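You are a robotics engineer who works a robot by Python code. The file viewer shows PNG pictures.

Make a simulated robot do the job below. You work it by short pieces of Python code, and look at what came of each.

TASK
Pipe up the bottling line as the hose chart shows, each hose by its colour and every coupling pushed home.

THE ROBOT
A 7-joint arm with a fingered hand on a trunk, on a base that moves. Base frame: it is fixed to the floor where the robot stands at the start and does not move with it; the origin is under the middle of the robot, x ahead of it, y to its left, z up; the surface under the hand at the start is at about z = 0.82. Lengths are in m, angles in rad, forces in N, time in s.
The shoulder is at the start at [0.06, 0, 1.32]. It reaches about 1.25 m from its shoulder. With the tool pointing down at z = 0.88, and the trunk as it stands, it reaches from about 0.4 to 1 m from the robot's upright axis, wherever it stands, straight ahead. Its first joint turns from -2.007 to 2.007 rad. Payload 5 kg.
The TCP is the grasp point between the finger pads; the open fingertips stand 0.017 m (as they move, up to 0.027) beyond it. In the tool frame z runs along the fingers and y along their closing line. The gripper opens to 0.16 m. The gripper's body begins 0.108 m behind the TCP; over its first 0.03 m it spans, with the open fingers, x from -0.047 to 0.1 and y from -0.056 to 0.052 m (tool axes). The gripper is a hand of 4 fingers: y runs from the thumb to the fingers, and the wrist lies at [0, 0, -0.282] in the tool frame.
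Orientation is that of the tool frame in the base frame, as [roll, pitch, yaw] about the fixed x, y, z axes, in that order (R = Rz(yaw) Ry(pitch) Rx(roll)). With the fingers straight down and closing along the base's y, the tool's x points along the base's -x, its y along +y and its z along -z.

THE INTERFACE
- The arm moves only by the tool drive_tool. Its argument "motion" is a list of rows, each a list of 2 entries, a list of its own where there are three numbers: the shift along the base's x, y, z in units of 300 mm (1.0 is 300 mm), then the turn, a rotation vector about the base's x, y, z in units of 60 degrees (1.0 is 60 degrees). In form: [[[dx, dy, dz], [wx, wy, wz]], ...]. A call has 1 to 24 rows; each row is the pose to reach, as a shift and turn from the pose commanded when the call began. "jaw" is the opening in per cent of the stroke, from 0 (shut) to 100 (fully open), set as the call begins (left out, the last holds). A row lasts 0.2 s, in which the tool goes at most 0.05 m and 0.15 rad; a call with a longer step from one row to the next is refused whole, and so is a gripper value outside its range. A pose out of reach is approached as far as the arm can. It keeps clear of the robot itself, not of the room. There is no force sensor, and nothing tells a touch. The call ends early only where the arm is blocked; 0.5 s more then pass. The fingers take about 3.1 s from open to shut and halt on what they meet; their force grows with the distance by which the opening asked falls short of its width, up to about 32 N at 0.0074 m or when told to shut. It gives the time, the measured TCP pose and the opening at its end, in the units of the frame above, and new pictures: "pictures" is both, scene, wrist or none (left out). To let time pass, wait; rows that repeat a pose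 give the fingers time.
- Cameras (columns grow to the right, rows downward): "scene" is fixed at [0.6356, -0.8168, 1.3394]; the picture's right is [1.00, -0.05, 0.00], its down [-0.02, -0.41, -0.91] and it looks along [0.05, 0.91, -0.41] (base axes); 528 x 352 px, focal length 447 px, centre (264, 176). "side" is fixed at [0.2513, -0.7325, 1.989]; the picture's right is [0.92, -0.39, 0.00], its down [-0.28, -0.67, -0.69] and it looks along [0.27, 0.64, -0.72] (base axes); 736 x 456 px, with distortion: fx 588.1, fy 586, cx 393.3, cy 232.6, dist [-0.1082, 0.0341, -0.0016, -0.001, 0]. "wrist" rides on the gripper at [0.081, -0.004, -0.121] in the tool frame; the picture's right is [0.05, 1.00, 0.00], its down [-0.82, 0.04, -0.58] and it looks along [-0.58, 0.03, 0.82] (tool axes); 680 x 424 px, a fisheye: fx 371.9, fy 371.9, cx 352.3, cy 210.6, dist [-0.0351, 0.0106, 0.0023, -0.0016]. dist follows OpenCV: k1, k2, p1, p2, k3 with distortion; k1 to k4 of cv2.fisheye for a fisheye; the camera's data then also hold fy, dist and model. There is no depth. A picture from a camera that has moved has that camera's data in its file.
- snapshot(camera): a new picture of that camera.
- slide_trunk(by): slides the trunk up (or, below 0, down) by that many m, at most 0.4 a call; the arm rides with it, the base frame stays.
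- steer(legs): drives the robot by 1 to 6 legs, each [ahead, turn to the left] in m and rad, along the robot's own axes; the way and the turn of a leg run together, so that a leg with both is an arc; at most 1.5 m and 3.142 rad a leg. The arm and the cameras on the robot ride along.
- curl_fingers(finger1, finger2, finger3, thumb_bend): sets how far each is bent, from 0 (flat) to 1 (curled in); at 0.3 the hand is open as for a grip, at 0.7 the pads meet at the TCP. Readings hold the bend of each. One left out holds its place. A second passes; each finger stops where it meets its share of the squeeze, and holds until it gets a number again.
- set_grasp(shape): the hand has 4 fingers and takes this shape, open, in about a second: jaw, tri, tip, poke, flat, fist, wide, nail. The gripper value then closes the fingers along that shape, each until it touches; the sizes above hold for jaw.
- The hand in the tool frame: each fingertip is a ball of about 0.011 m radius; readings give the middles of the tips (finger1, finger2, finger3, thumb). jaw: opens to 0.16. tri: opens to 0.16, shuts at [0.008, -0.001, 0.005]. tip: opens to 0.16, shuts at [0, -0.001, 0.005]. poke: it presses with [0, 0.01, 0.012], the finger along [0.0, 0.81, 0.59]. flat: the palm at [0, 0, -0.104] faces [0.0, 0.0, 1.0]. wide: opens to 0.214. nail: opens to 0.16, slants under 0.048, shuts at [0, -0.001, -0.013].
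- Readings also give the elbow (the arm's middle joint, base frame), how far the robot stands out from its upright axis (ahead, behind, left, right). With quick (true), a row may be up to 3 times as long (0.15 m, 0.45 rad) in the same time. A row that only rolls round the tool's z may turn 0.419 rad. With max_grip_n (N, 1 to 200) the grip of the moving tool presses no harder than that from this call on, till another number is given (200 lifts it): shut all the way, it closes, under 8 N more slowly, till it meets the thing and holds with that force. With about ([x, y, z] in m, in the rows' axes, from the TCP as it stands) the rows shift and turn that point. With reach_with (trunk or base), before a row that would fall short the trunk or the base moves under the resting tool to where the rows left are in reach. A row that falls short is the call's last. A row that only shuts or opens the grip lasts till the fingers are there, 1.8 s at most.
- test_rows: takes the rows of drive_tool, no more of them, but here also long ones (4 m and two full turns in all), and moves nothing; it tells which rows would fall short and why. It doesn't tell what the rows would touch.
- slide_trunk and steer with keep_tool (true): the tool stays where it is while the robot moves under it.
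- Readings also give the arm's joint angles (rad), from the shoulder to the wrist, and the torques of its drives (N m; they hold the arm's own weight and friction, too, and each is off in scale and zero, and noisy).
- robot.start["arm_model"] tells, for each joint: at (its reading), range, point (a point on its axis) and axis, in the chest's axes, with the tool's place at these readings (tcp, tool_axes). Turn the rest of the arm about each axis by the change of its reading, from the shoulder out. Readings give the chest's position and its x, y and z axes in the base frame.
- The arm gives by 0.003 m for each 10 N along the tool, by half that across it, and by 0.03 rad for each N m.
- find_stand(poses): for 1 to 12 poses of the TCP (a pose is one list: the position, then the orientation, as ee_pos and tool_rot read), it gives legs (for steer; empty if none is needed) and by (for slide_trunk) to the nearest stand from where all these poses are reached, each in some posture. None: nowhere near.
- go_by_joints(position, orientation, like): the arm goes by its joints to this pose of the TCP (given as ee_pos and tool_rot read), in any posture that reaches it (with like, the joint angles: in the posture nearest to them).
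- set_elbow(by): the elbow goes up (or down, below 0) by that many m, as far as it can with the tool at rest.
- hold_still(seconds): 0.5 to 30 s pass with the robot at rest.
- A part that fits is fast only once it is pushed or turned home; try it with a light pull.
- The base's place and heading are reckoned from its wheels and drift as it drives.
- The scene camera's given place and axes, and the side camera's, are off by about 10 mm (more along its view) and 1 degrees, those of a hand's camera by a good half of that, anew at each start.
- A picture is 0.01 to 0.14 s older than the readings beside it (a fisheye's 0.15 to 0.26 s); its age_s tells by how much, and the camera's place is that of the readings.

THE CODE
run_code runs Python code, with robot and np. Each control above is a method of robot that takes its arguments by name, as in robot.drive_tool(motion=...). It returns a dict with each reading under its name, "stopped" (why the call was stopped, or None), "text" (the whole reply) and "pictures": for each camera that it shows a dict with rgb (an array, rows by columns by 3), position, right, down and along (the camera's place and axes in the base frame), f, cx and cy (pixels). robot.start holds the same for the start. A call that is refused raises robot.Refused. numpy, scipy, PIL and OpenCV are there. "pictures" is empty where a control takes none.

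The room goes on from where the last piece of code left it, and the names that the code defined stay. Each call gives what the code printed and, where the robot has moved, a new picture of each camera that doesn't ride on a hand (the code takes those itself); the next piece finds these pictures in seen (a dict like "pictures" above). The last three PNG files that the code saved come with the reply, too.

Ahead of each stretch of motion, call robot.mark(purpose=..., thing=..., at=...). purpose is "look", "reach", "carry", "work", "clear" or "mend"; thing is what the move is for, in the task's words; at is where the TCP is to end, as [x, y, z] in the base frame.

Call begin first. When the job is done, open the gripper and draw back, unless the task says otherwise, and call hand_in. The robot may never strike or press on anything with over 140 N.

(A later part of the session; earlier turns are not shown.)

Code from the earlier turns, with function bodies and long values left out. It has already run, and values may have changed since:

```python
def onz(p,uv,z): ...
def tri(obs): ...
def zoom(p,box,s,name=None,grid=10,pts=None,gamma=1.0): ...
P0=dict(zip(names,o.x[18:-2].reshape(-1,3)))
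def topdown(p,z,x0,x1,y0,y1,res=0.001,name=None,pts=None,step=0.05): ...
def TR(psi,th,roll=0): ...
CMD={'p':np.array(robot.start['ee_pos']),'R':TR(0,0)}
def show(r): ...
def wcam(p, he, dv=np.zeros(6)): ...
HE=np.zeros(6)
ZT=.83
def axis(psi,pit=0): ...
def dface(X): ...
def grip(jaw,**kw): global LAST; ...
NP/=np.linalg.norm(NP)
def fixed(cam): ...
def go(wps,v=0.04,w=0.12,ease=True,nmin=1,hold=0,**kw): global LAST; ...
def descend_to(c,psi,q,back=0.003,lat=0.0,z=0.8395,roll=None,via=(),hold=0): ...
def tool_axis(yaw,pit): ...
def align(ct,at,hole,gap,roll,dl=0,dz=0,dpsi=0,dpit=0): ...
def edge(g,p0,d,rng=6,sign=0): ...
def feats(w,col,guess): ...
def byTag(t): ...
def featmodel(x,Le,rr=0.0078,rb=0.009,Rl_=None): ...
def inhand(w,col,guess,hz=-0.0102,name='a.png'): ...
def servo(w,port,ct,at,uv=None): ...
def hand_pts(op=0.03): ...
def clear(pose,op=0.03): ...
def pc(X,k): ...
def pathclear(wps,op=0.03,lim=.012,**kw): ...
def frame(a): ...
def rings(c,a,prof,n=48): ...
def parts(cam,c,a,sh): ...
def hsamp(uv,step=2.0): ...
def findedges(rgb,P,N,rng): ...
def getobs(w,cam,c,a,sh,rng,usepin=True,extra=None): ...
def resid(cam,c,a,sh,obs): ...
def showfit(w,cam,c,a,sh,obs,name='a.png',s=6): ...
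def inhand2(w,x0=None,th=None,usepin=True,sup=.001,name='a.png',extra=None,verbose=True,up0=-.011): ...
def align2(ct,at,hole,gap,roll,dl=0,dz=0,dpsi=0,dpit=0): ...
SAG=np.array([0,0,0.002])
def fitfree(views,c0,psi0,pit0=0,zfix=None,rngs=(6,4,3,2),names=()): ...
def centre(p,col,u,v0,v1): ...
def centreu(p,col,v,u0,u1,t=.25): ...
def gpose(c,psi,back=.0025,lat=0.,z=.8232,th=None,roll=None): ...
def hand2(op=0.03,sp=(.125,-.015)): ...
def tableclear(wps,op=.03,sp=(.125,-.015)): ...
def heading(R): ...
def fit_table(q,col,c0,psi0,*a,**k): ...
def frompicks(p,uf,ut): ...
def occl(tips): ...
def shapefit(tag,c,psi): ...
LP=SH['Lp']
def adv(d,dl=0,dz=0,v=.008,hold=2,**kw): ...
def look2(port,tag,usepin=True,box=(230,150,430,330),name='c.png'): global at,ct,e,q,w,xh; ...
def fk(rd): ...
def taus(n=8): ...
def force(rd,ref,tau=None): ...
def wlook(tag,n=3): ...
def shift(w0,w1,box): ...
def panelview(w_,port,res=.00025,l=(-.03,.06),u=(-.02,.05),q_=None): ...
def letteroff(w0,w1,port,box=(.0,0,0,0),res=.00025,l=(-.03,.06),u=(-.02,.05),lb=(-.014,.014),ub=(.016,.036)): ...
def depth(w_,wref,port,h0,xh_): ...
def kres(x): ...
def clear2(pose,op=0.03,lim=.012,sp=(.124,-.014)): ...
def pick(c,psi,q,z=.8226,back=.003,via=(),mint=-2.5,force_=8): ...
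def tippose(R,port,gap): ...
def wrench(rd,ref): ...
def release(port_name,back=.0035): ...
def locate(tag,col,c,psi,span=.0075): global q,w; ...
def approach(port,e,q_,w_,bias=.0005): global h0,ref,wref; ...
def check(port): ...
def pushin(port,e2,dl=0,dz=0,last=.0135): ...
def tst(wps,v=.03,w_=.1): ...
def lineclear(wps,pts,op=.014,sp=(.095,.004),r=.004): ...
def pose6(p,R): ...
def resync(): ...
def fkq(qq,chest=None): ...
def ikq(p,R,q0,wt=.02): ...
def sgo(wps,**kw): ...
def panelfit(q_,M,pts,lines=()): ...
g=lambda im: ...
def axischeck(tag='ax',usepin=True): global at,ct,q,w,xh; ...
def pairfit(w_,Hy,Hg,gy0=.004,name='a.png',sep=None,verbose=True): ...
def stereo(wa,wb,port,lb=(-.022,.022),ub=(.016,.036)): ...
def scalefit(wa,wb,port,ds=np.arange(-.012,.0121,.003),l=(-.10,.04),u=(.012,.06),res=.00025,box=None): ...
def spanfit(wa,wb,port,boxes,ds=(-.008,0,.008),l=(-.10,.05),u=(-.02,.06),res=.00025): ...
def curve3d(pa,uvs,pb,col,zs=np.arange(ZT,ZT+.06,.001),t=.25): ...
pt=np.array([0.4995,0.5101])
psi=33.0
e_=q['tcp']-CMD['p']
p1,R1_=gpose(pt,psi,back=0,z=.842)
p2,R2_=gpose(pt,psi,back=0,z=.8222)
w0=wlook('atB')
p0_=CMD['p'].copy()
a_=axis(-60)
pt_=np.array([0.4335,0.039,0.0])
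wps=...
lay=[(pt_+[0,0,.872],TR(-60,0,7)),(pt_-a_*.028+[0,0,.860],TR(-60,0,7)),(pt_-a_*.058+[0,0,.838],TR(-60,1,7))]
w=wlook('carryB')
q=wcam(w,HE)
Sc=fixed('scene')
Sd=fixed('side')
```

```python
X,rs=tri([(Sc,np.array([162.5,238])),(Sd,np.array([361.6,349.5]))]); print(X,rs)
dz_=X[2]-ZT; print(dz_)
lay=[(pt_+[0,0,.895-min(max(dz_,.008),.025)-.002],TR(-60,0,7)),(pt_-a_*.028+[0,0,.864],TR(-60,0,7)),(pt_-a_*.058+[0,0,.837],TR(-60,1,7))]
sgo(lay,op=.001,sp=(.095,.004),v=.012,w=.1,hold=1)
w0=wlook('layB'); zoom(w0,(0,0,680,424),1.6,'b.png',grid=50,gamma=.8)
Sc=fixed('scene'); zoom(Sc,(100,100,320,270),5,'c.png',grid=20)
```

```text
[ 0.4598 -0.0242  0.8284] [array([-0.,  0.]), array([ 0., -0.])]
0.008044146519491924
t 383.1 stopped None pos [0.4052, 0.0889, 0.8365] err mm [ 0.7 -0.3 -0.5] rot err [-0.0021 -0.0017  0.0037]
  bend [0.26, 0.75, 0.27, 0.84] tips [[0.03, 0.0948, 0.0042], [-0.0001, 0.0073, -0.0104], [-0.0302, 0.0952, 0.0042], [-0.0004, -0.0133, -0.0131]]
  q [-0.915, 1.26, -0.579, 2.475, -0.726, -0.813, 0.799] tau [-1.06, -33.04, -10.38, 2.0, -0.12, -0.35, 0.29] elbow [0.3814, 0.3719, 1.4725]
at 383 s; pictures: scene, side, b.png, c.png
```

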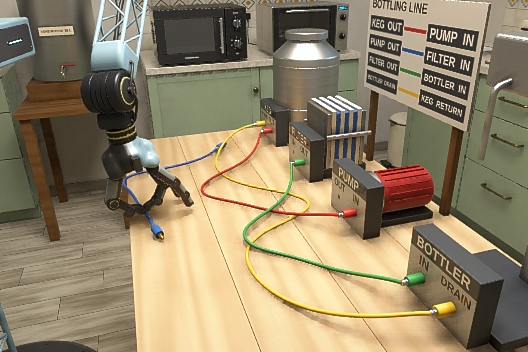

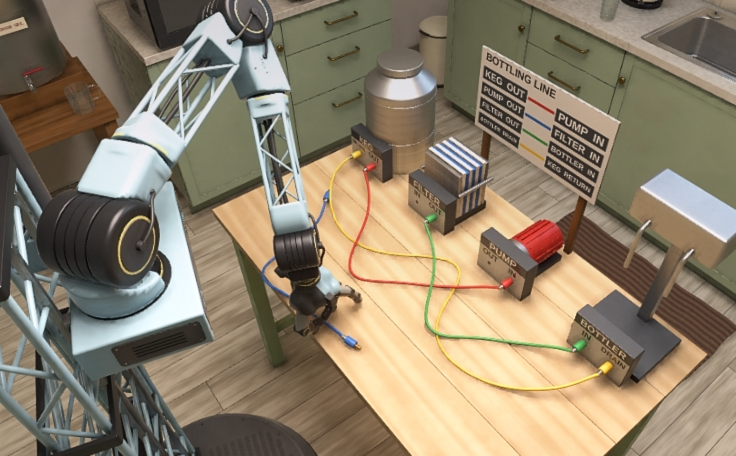

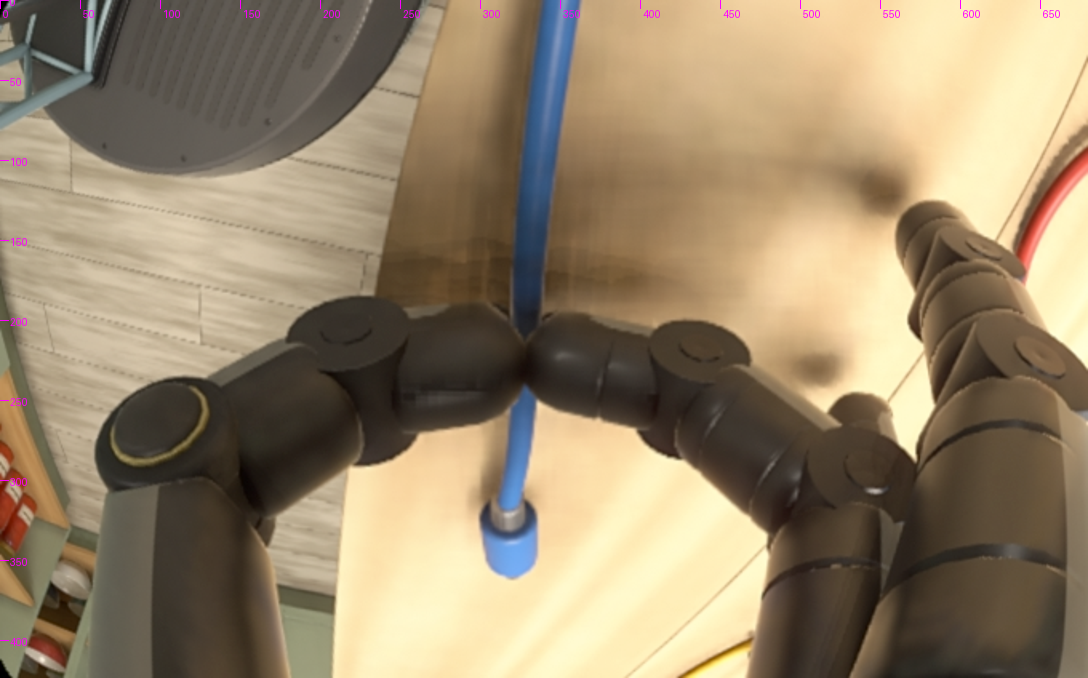

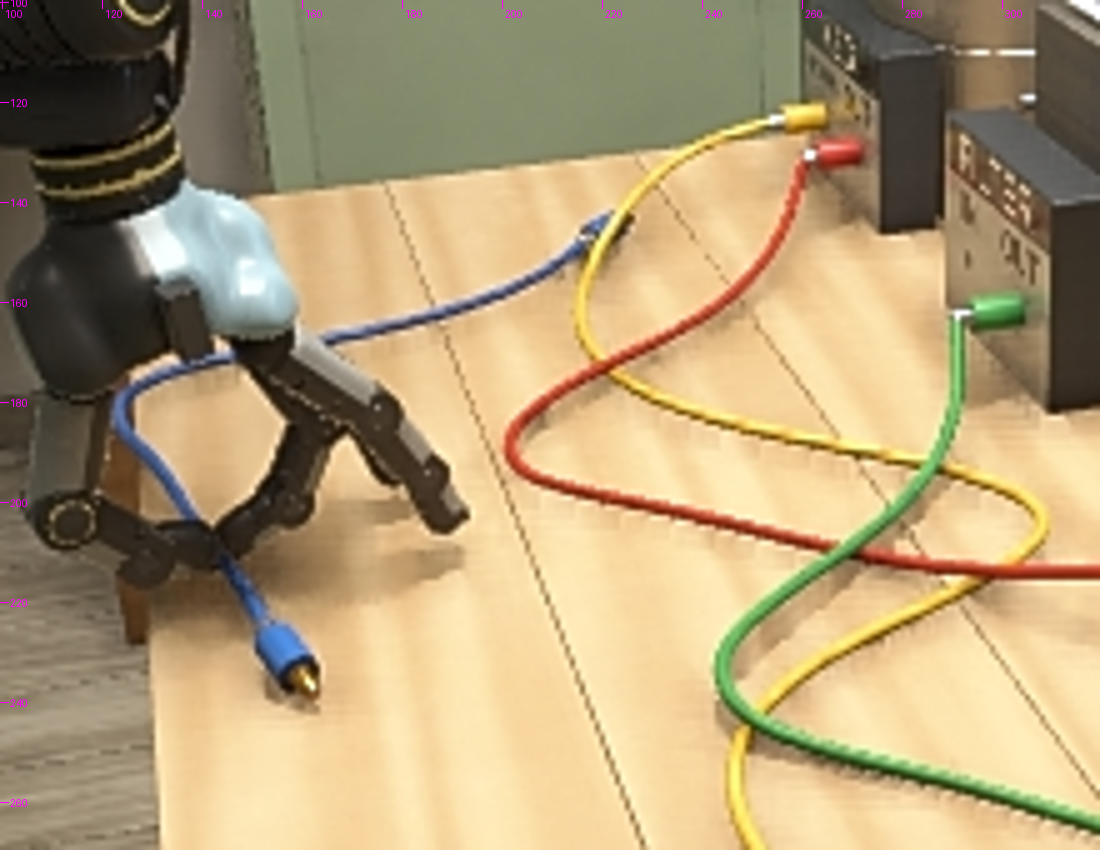

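```python
sgo([(CMD['p']+[.018,.006,-.009],TR(-62,1,9))],op=.001,sp=(.095,.004),v=.008,hold=0,mint=-1.5)
robot.mark(purpose='clear',thing='blue hose',at=[float(k) for k in CMD['p']])
go([(CMD['p'],CMD['R'])],hold=2,jaw=12,max_grip_n=8)
w=wlook('relB'); q=wcam(w,HE); zoom(w,(0,0,680,424),1.6,'a.png',grid=50,gamma=.8)
Sc=fixed('scene'); zoom(Sc,(100,100,320,270),5,'b.png',grid=20); Sd=fixed('side'); topdown(Sd,ZT+.006,0.2,0.9,-0.1,0.75,0.0007,'c.png')
```

```text
near: {} table: {'thumb': 4.1, 'f1': 5.0}
t 384.7 stopped None pos [0.4222, 0.0952, 0.829] err mm [-0.3 -0.   1. ] rot err [-0.0013 -0.0013 -0.0037]
  bend [0.26, 0.75, 0.27, 0.84] tips [[0.03, 0.0948, 0.0042], [-0.0001, 0.0073, -0.0104], [-0.0302, 0.0952, 0.0042], [-0.0004, -0.0133, -0.0131]]
  q [-0.908, 1.279, -0.569, 2.44, -0.682, -0.822, 0.826] tau [-0.66, -32.0, -10.21, 2.63, 0.17, -0.47, 0.12] elbow [0.3853, 0.3715, 1.4656]
t 386.1 stopped None pos [0.4223, 0.0956, 0.8287] err mm [-0.2  0.4  0.7] rot err [-0.0013 -0.0013 -0.0037]
  bend [0.04, 0.71, 0.01, 0.56] tips [[0.0297, 0.1203, -0.0116], [0.0, 0.0205, -0.0122], [-0.03, 0.1251, -0.0149], [0.0004, -0.0219, -0.0145]]
  q [-0.908, 1.281, -0.569, 2.44, -0.682, -0.822, 0.824] tau [-0.72, -32.5, -10.31, 2.44, 0.26, -0.29, 0.26] elbow [0.3853, 0.3715, 1.4656]
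at 386 s; pictures: scene, side, a.png, b.png, c.png
```

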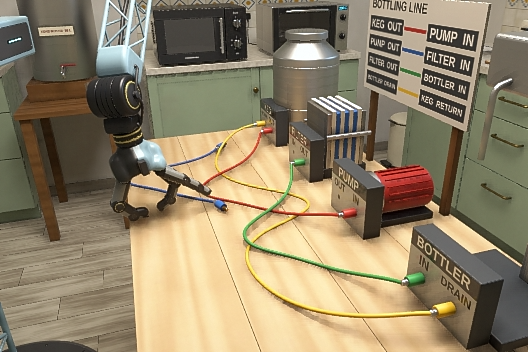

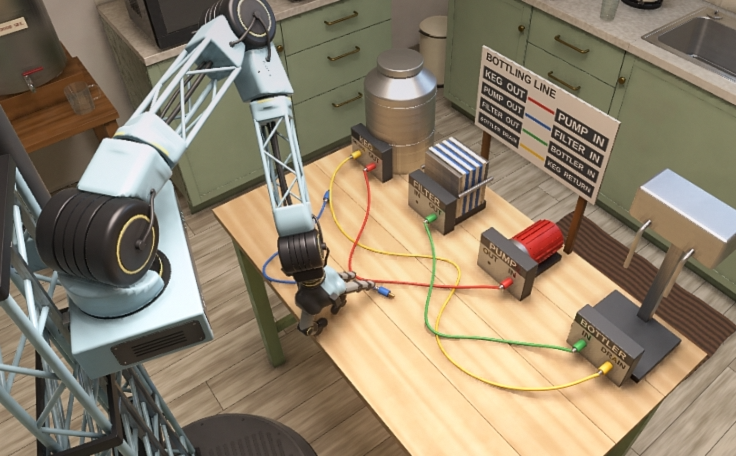

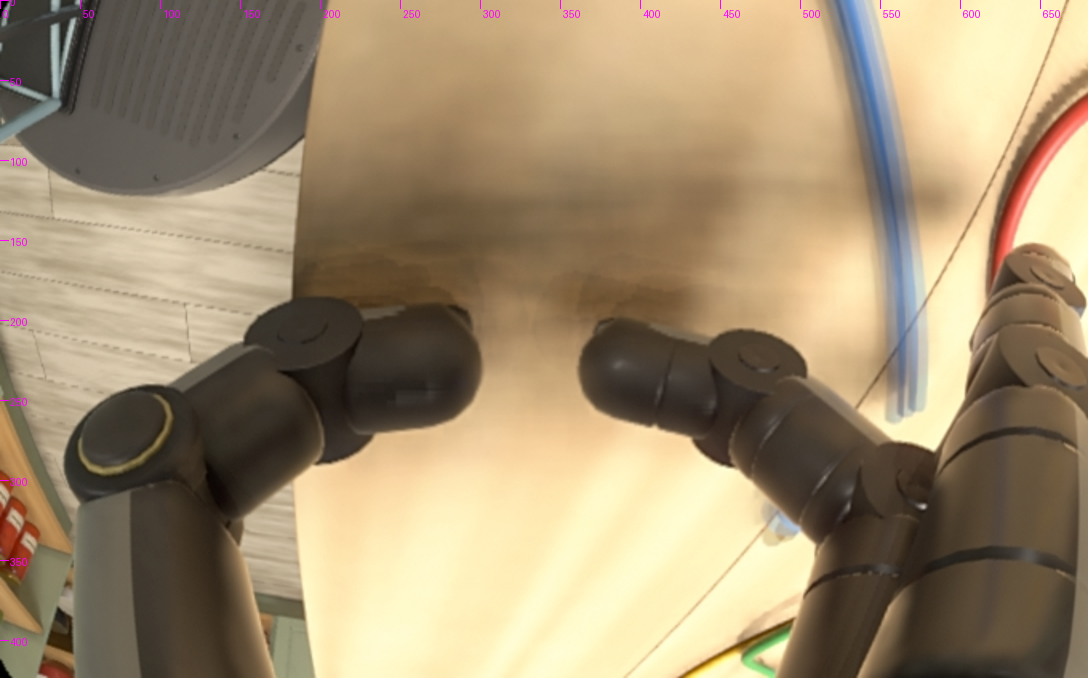

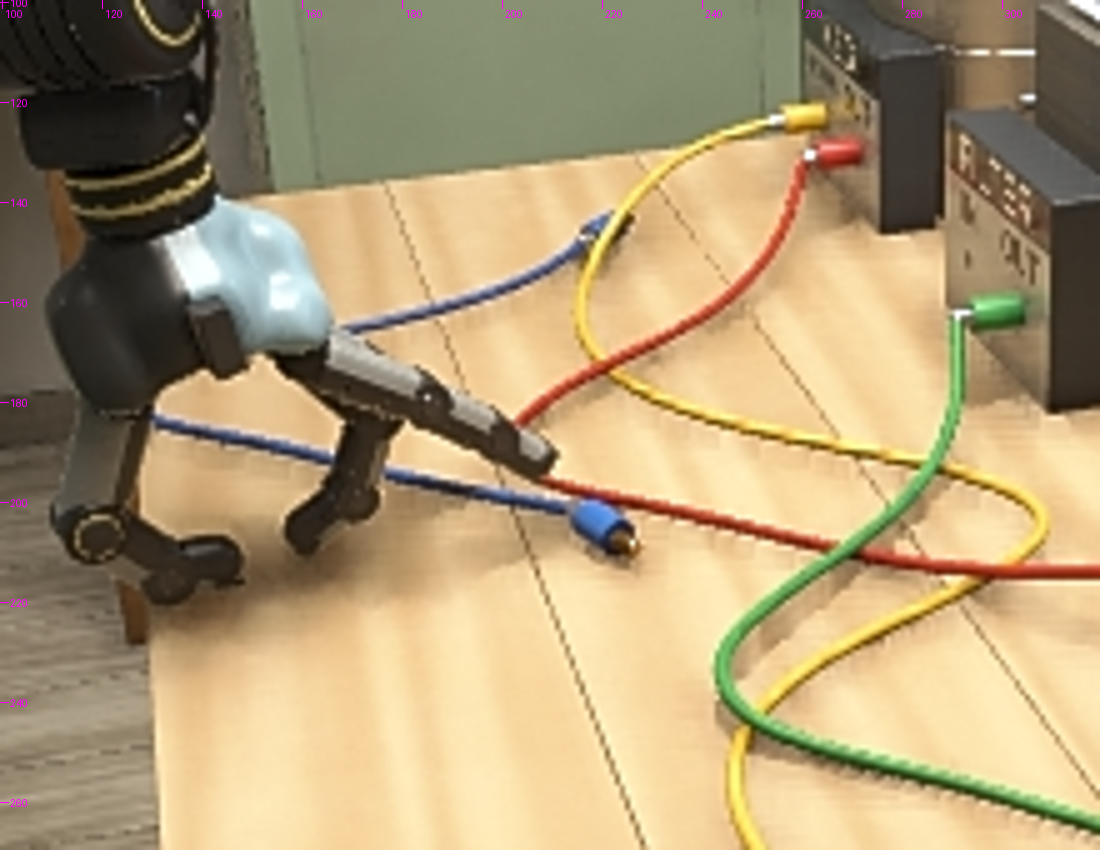

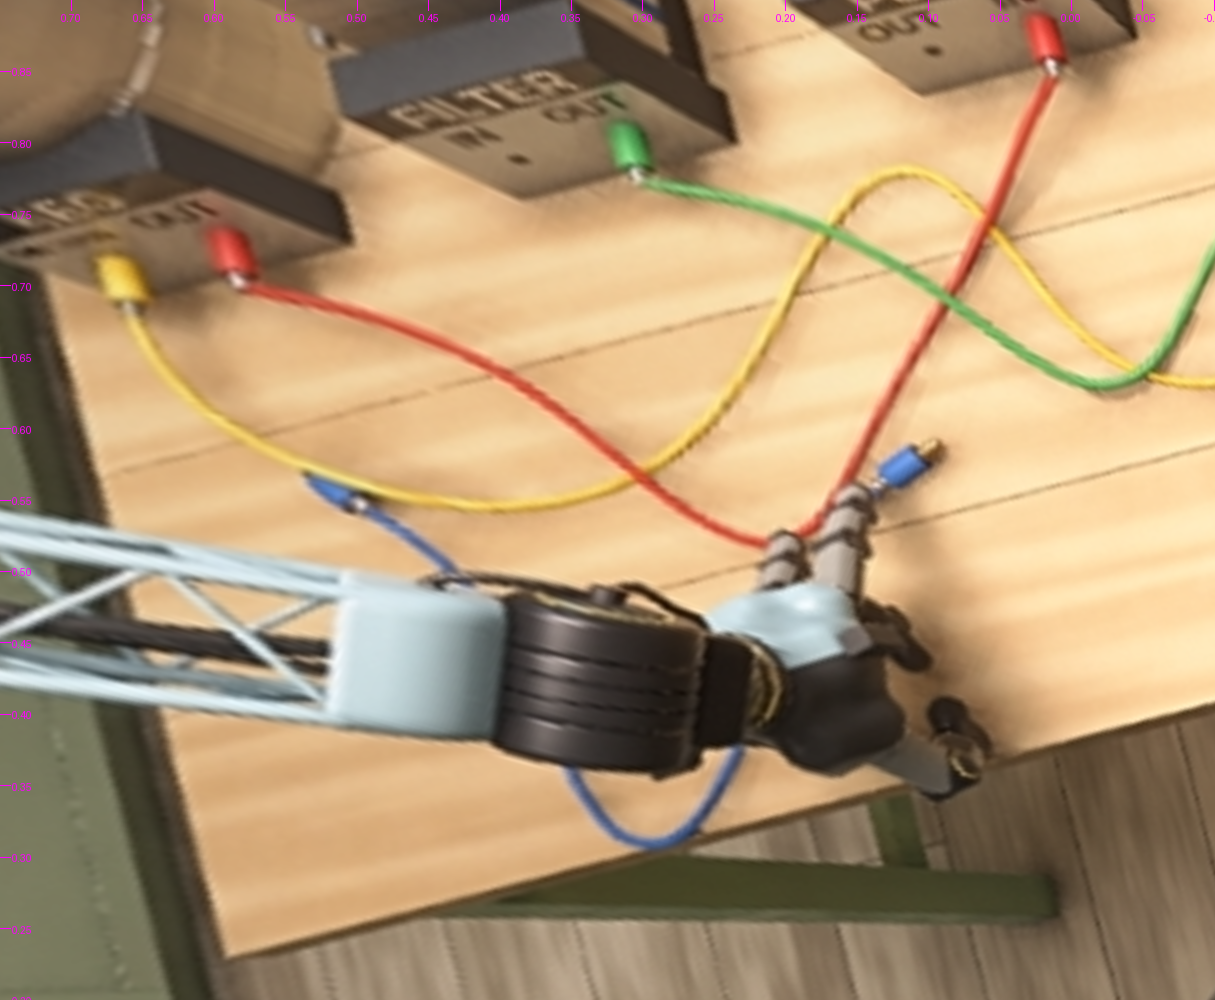

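```python
zoom(Sd,(360,270,410,310),20,'b.png',grid=5); 
cB,pB,L_=frompicks(Sd,(376.7,288.3),(392.3,296.3)); print(cB,pB,L_)
TH=8; ROLL=2.5
robot.mark(purpose='reach',thing='blue coupling, first end',at=[float(cB[0]),float(cB[1]),0.823])
sgo([(CMD['p']+[.02,0,.035],TR(-60,3,8)),gpose(cB,pB,z=.868,lat=-.004)],v=.03,hold=1,jaw=16)
w=wlook('aboveBp'); q=wcam(w,HE); zoom(w,(0,0,680,424),1.6,'a.png',grid=50,gamma=.8)
```

```text
[0.5714 0.113  0.8294] -56.154486344822615 0.046954434277890506
t 389.0 stopped None pos [0.5691, 0.113, 0.8686] err mm [-0.3  0.5  0.6] rot err [ 0.0026 -0.0049 -0.0016]
  bend [0.01, 0.69, 0.01, 0.54] tips [[0.0304, 0.1257, -0.0152], [-0.0003, 0.0223, -0.0117], [-0.03, 0.1251, -0.0149], [-0.0009, -0.0255, -0.0145]]
  q [-0.73, 1.058, -0.485, 2.149, -1.316, -0.295, 1.213] tau [-1.05, -36.46, -9.16, -1.55, 0.1, 0.17, 0.24] elbow [0.416, 0.285, 1.5673]
at 389 s; pictures: scene, side, b.png, a.png
```

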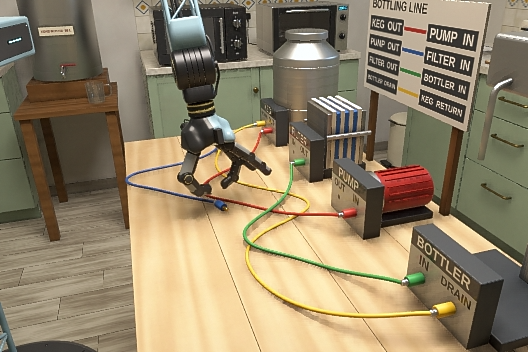

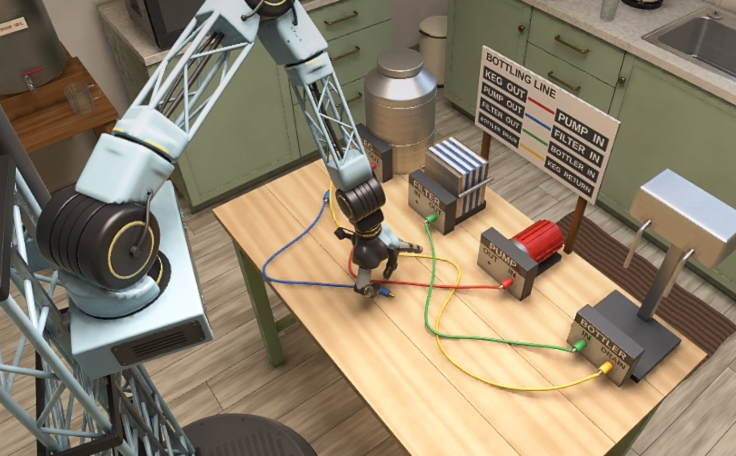

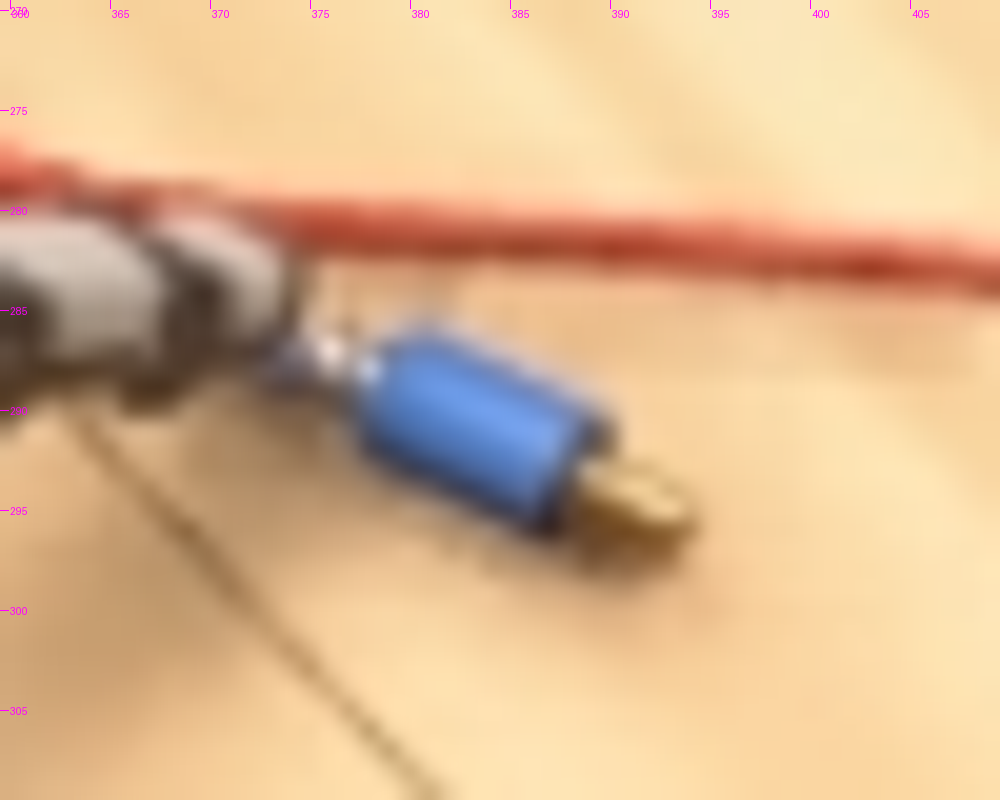

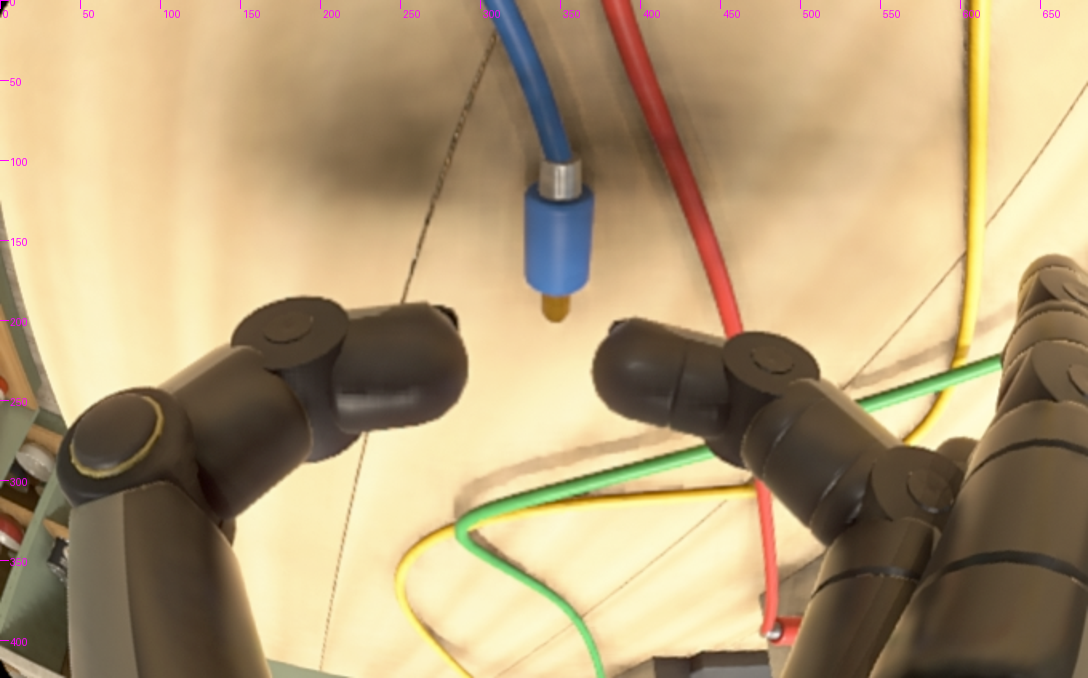

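```python
cB,pB,L_=frompicks(q,(350.5,100),(347,197)); xB=fitfree([(w,q)],cB,pB,zfix=ZT+.009,names=['b.png']); print(xB,L_, q['tcp']-CMD['p'])
Sc=fixed('scene')
uvs=[centreu(w,'red',v,370,480) for v in (5,40,80,120,160,200)]
Rl=curve3d(q,uvs,Sc,'red'); a2=axis(xB[3]); l2=np.array([-a2[1],a2[0],0])
print(np.round(np.stack([(Rl-xB[:3])@a2,(Rl-xB[:3])@l2,Rl[:,2]-ZT],1)*1e3,1))
Yl=np.array([onz(q,np.array(uv,float),ZT+.0035) for uv in [(611,10),(610,80),(607,150),(601,220),(580,262)]])
print(np.round(np.stack([(Yl-xB[:3])@a2,(Yl-xB[:3])@l2],1)*1e3,1))
Gl=curve3d(q,[(620,227),(570,243),(440,283),(380,299),(320,314)],Sc,'green'); print(np.round(np.stack([(Gl-xB[:3])@a2,(Gl-xB[:3])@l2,Gl[:,2]-ZT],1)*1e3,1))
```

```text
[  0.5735   0.1162   0.8295 -55.2141   0.109 ] 0.0529725330820769 [-0.0009 -0.0002  0.0005]
[[-70.8   7.7  40. ]
 [-48.   18.6   0. ]
 [-30.6  26.6   1. ]
 [-10.6  36.9   0. ]
 [ 11.7  48.1   0. ]
 [ 38.3  60.6   0. ]]
[[-81.2 114.4]
 [-46.4 127. ]
 [ -5.  145.3]
 [ 50.6 172.7]
 [ 95.8 178.9]]
[[ 42.6 177.2  18. ]
 [ 63.2 146.4  12. ]
 [ 99.6  62.1  12. ]
 [113.6  24.   14. ]
 [131.4 -15.8  15. ]]
at 389 s; pictures: b.png
```

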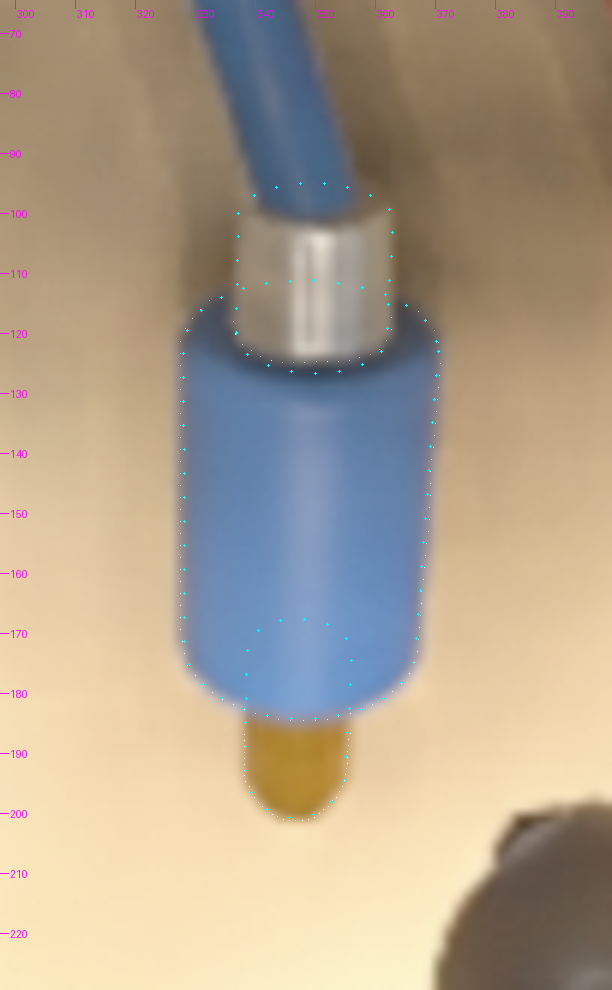

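```python
TH=10; ROLL=3.3; c0,psi0=xB[:3],xB[3]
e_=q['tcp']-CMD['p']; e_[2]=0
p1,R1_=gpose(c0,psi0,back=.0055,z=.842); p2,R2_=gpose(c0,psi0,back=.0055,z=.8226)
sgo([(p1-e_,R1_),(p2-e_,R2_)],v=0.014,hold=1,mint=-2.5,op=.026)
w0=wlook('atBp'); ct,at,xh=inhand2(w0,x0=[.002,-.001,.008,0,0],sup=.0006,name='b.png'); zoom(w0,(0,0,680,424),1.6,'c.png',grid=50,gamma=.8)
```

```text
near: {} table: {'f2': 2.4, 'thumb': -0.7}
t 390.4 stopped None pos [0.5746, 0.1211, 0.821] err mm [ 0.2  0.7 -1.6] rot err [ 0.0027 -0.0018  0.0008]
  bend [0.01, 0.69, 0.01, 0.54] tips [[0.0304, 0.1257, -0.0152], [-0.0003, 0.0223, -0.0117], [-0.03, 0.1251, -0.0149], [-0.0009, -0.0255, -0.0145]]
  q [-0.801, 1.185, -0.522, 2.094, -1.122, -0.34, 1.107] tau [-0.99, -36.42, -10.94, -1.6, 0.08, 0.13, 0.12] elbow [0.4121, 0.3262, 1.5105]
in hand fwd,left,up [ 0.2 -0.3  9. ] yaw 0.2 pitch -0.2 tip [30.4 -0.2  8.9] res 0.20 [101, 28, 33]
at 390 s; pictures: scene, side, b.png, c.png
```

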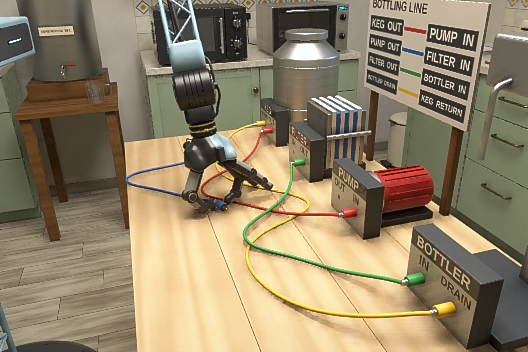

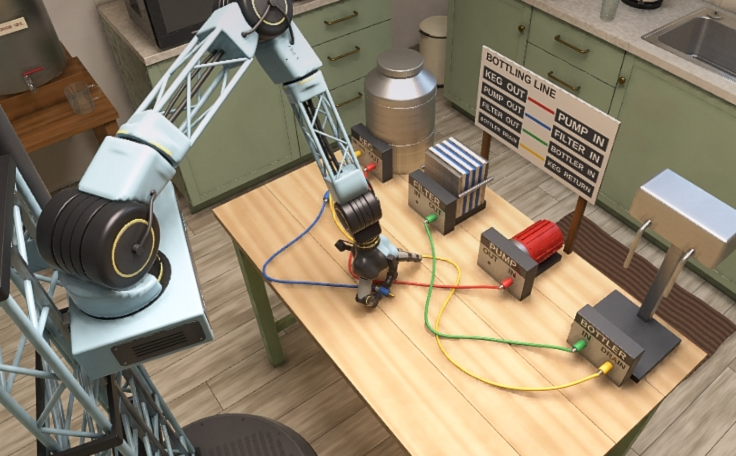

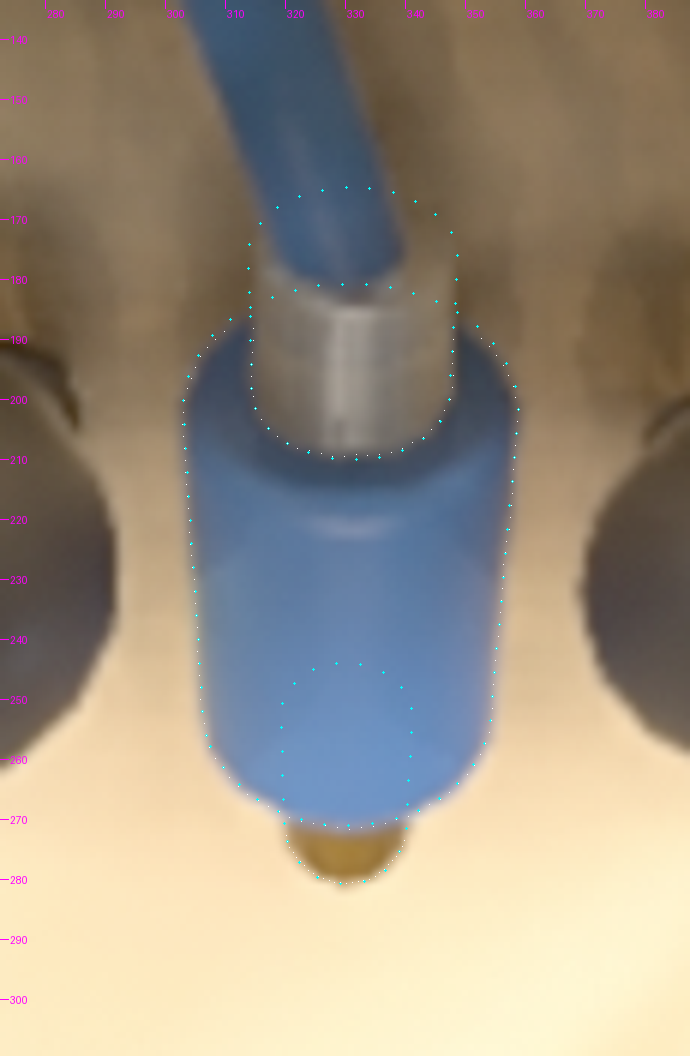

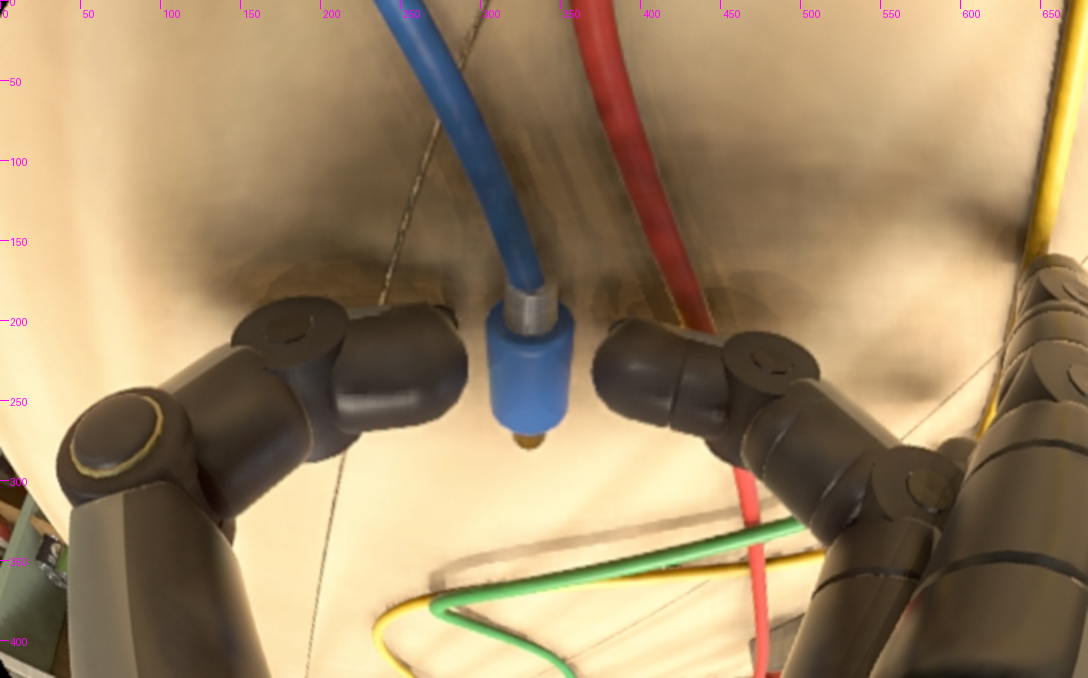

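```python
Sd=fixed('side')
Gl=curve3d(Sd,[centreu(Sd,'green',v,415,445,t=.1) for v in (226,236,246,256,266,276,296,310)],Sc,'green',t=.1); print(np.round(Gl,3))
grip(0,max_grip_n=8)
PORT='pump_out'
robot.mark(purpose='carry',thing='blue coupling to PUMP OUT',at=[0.79,0.056,0.857])
sgo([(CMD['p']+[0,0,.018],TR(psi0,TH-1,ROLL+3)),(CMD['p']+[0.010,-0.006,.05],TR(psi0+5,TH-1,ROLL+2))],v=.012,hold=1,op=.018,mint=-3)
w=wlook('liftBp'); ct,at,xh=inhand2(w,x0=[.001,-.001,.0098,0,1],sup=.0004); zoom(w,(0,0,680,424),1.6,'c.png',grid=50,gamma=.8)
Gp=np.vstack([P0['fil_out']-NP*.038,Gl]); rp=P0['pump_in']
for ro in (3,0,-3,-7):
    A_=align2(ct,at,P0[PORT],.024,ro); B_=align2(ct,at,P0[PORT],-LP,ro)
    sv=dict(CMD); CMD['p'],CMD['R']=A_
    print(ro,clear2(B_,.014),'green',lineclear([B_],Gp,sp=(.125,-.015)),'red',lineclear([B_],[rp,rp-NP*.038],r=.009,op=.03))
    CMD.update(sv)
```

```text
[[0.755 0.255 0.86 ]
 [0.752 0.227 0.848]
 [0.747 0.199 0.839]
 [0.737 0.167 0.836]
 [0.724 0.14  0.83 ]
 [0.707 0.111 0.829]
 [0.668 0.054 0.832]
 [0.643 0.017 0.833]]
t 391.5 stopped None pos [0.5746, 0.1212, 0.8211] err mm [ 0.2  0.8 -1.5] rot err [ 0.0027 -0.0018  0.0008]
  bend [0.05, 0.72, 0.04, 0.56] tips [[0.0305, 0.1203, -0.0122], [0.0005, 0.0157, -0.0122], [-0.0301, 0.1212, -0.0118], [0.0008, -0.0207, -0.0154]]
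  q [-0.801, 1.185, -0.522, 2.094, -1.122, -0.34, 1.107] tau [-1.27, -37.75, -10.71, -1.95, -0.08, 0.11, 0.13] elbow [0.4121, 0.3262, 1.5105]
  width 0.0143
t 393.4 stopped None pos [0.5839, 0.1152, 0.8725] err mm [-0.5  0.8 -0.1] rot err [ 0.004  -0.0043 -0.0066]
  bend [0.23, 0.73, 0.26, 0.57] tips [[0.0295, 0.1, 0.0035], [0.0005, 0.0157, -0.0122], [-0.0294, 0.0947, 0.004], [-0.0006, -0.0201, -0.0156]]
  q [-0.808, 1.1, -0.586, 2.155, -1.169, -0.408, 1.021] tau [-1.39, -36.52, -11.2, -2.92, 0.1, 0.23, 0.33] elbow [0.4004, 0.3165, 1.5523]
in hand fwd,left,up [ 0.  -1.   9.6] yaw 0.4 pitch 0.3 tip [30.2 -0.8  9.7] res 0.21 [42, 29, 32]
3 {'pump/f2': 4.7, 'pump/f3': 1.8, 'pump/thumb': 3.3} green {'f1': 19} red {'thumb': -3}
0 {'pump/f2': 4.7, 'pump/f3': 2.2, 'pump/thumb': 3.3} green {'f1': 12} red {'thumb': 0}
-3 {'pump/f2': 4.7, 'pump/f3': 4.1, 'pump/thumb': 3.3} green {'f1': 6} red {'thumb': 2}
-7 {'pump/f2': 4.7, 'pump/f3': 6.1, 'pump/thumb': 3.3} green {'f1': -2} red {'thumb': 6}
at 393 s; pictures: scene, side, a.png, c.png
```

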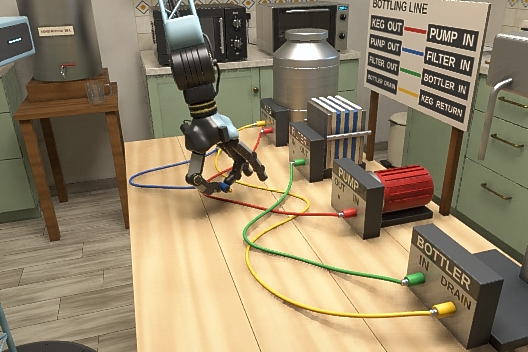

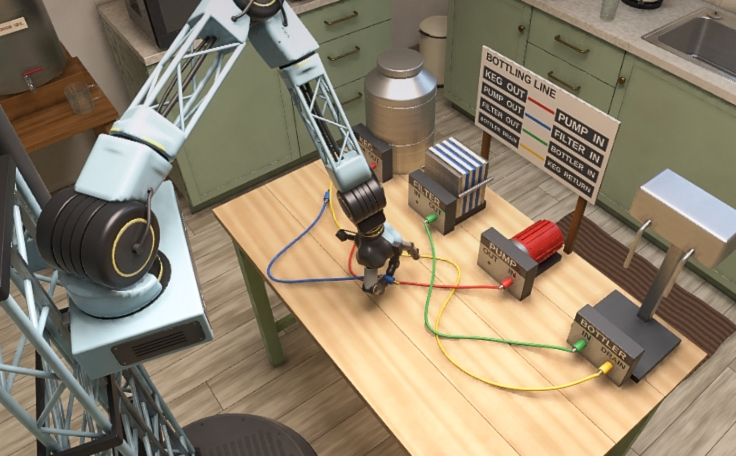

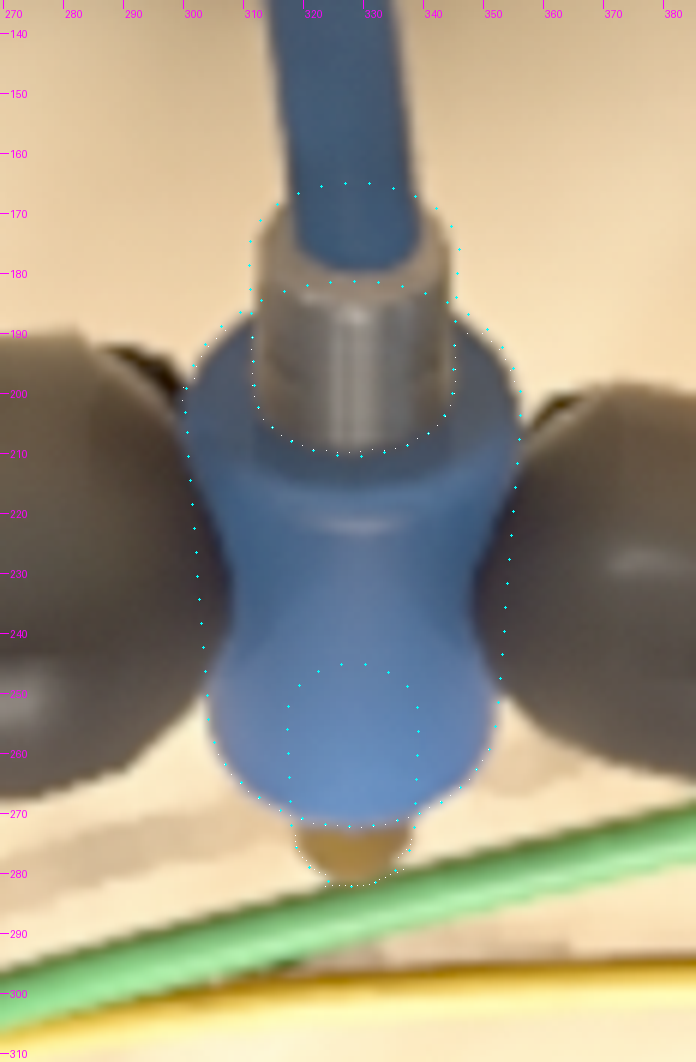

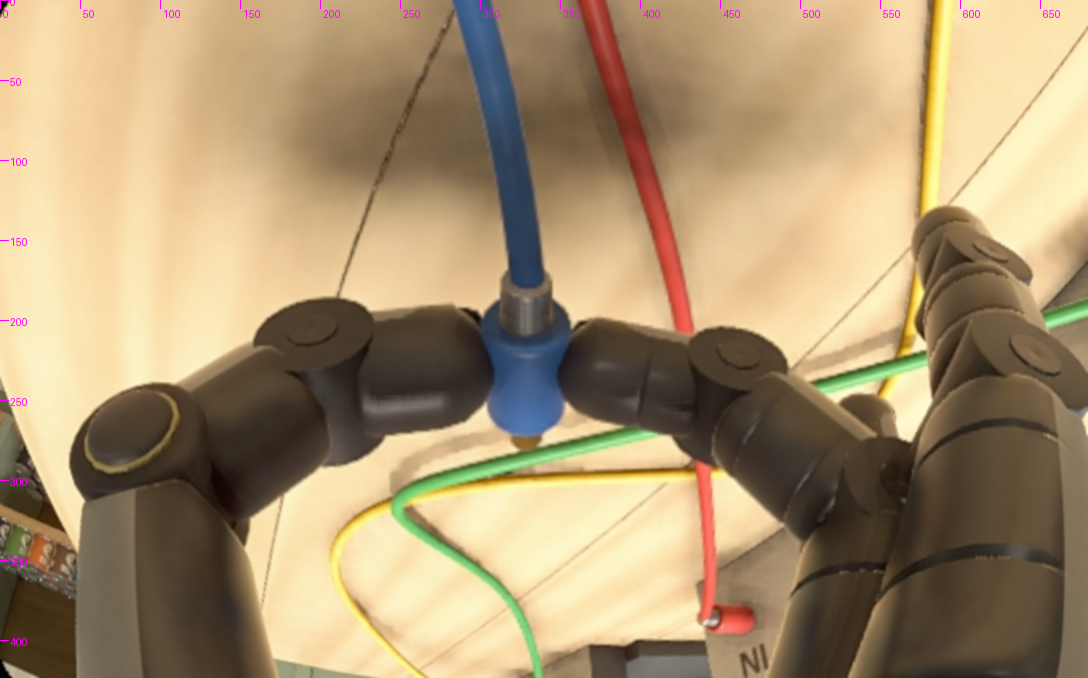

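```python
RO=-5.5
pF,RF=align2(ct,at,P0[PORT],0.065,-2,dz=.022); pF=pF+SAG*.5
wps=[(np.array([0.665,0.06,0.888]),TR(-15,9,2)),(pF,RF)]
print(tst(wps+[align2(ct,at,P0[PORT],-LP-.008,RO)]),lineclear(wps,Gp))
sgo(wps,op=.014,sp=(.095,.004),v=.022,w=.085,hold=1,turn=100,max_grip_n=24)
LAST=robot.curl_fingers(finger1=0,finger3=0); show(LAST)
wF=wlook('farB'); xh[2]=.0098; ct,at,xh=inhand2(wF,xh,sup=.0003); e,a,q=servo(wF,PORT,ct,at); zoom(wF,(0,0,680,424),1.6,'c.png',grid=50,gamma=.8)
```

```text
every row is in reach {'f1': 24}
t 397.1 stopped None pos [0.75, 0.0468, 0.8774] err mm [-1.7 -0.3 -0.6] rot err [ 0.0033 -0.0017 -0.0015]
  bend [0.27, 0.73, 0.27, 0.58] tips [[0.0297, 0.094, 0.0039], [0.0001, 0.0152, -0.0119], [-0.0294, 0.0947, 0.004], [0.0005, -0.018, -0.0144]]
  q [-0.648, 1.246, -0.768, 1.784, -1.583, -0.658, 0.253] tau [-0.54, -41.82, -16.06, -4.37, 0.07, 0.26, 0.32] elbow [0.4684, 0.2671, 1.4875]
t 398.0 stopped None pos [0.7501, 0.047, 0.8775] err mm [-1.6 -0.1 -0.5] rot err [ 0.0017 -0.0031 -0.0038]
  bend [0.05, 0.73, 0.04, 0.58] tips [[0.0292, 0.1225, -0.0121], [0.0001, 0.0152, -0.0119], [-0.0304, 0.1237, -0.0134], [0.0005, -0.018, -0.0144]]
  q [-0.648, 1.246, -0.768, 1.784, -1.583, -0.658, 0.253] tau [-0.64, -43.05, -15.3, -3.58, 0.2, 0.07, 0.34] elbow [0.4664, 0.2666, 1.488]
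in hand fwd,left,up [-0.6 -0.7  9.7] yaw 0.0 pitch 0.3 tip [29.6 -0.7  9.8] res 0.20 [37, 29, 34]
hole px [330.7255 308.5378] vs map mm [-1.4 -0.3] | tip: gap 67.4 left 1.5 up 23.2 | yaw -0.7 pitch 0.2
at 398 s; pictures: scene, side, a.png, c.png
```

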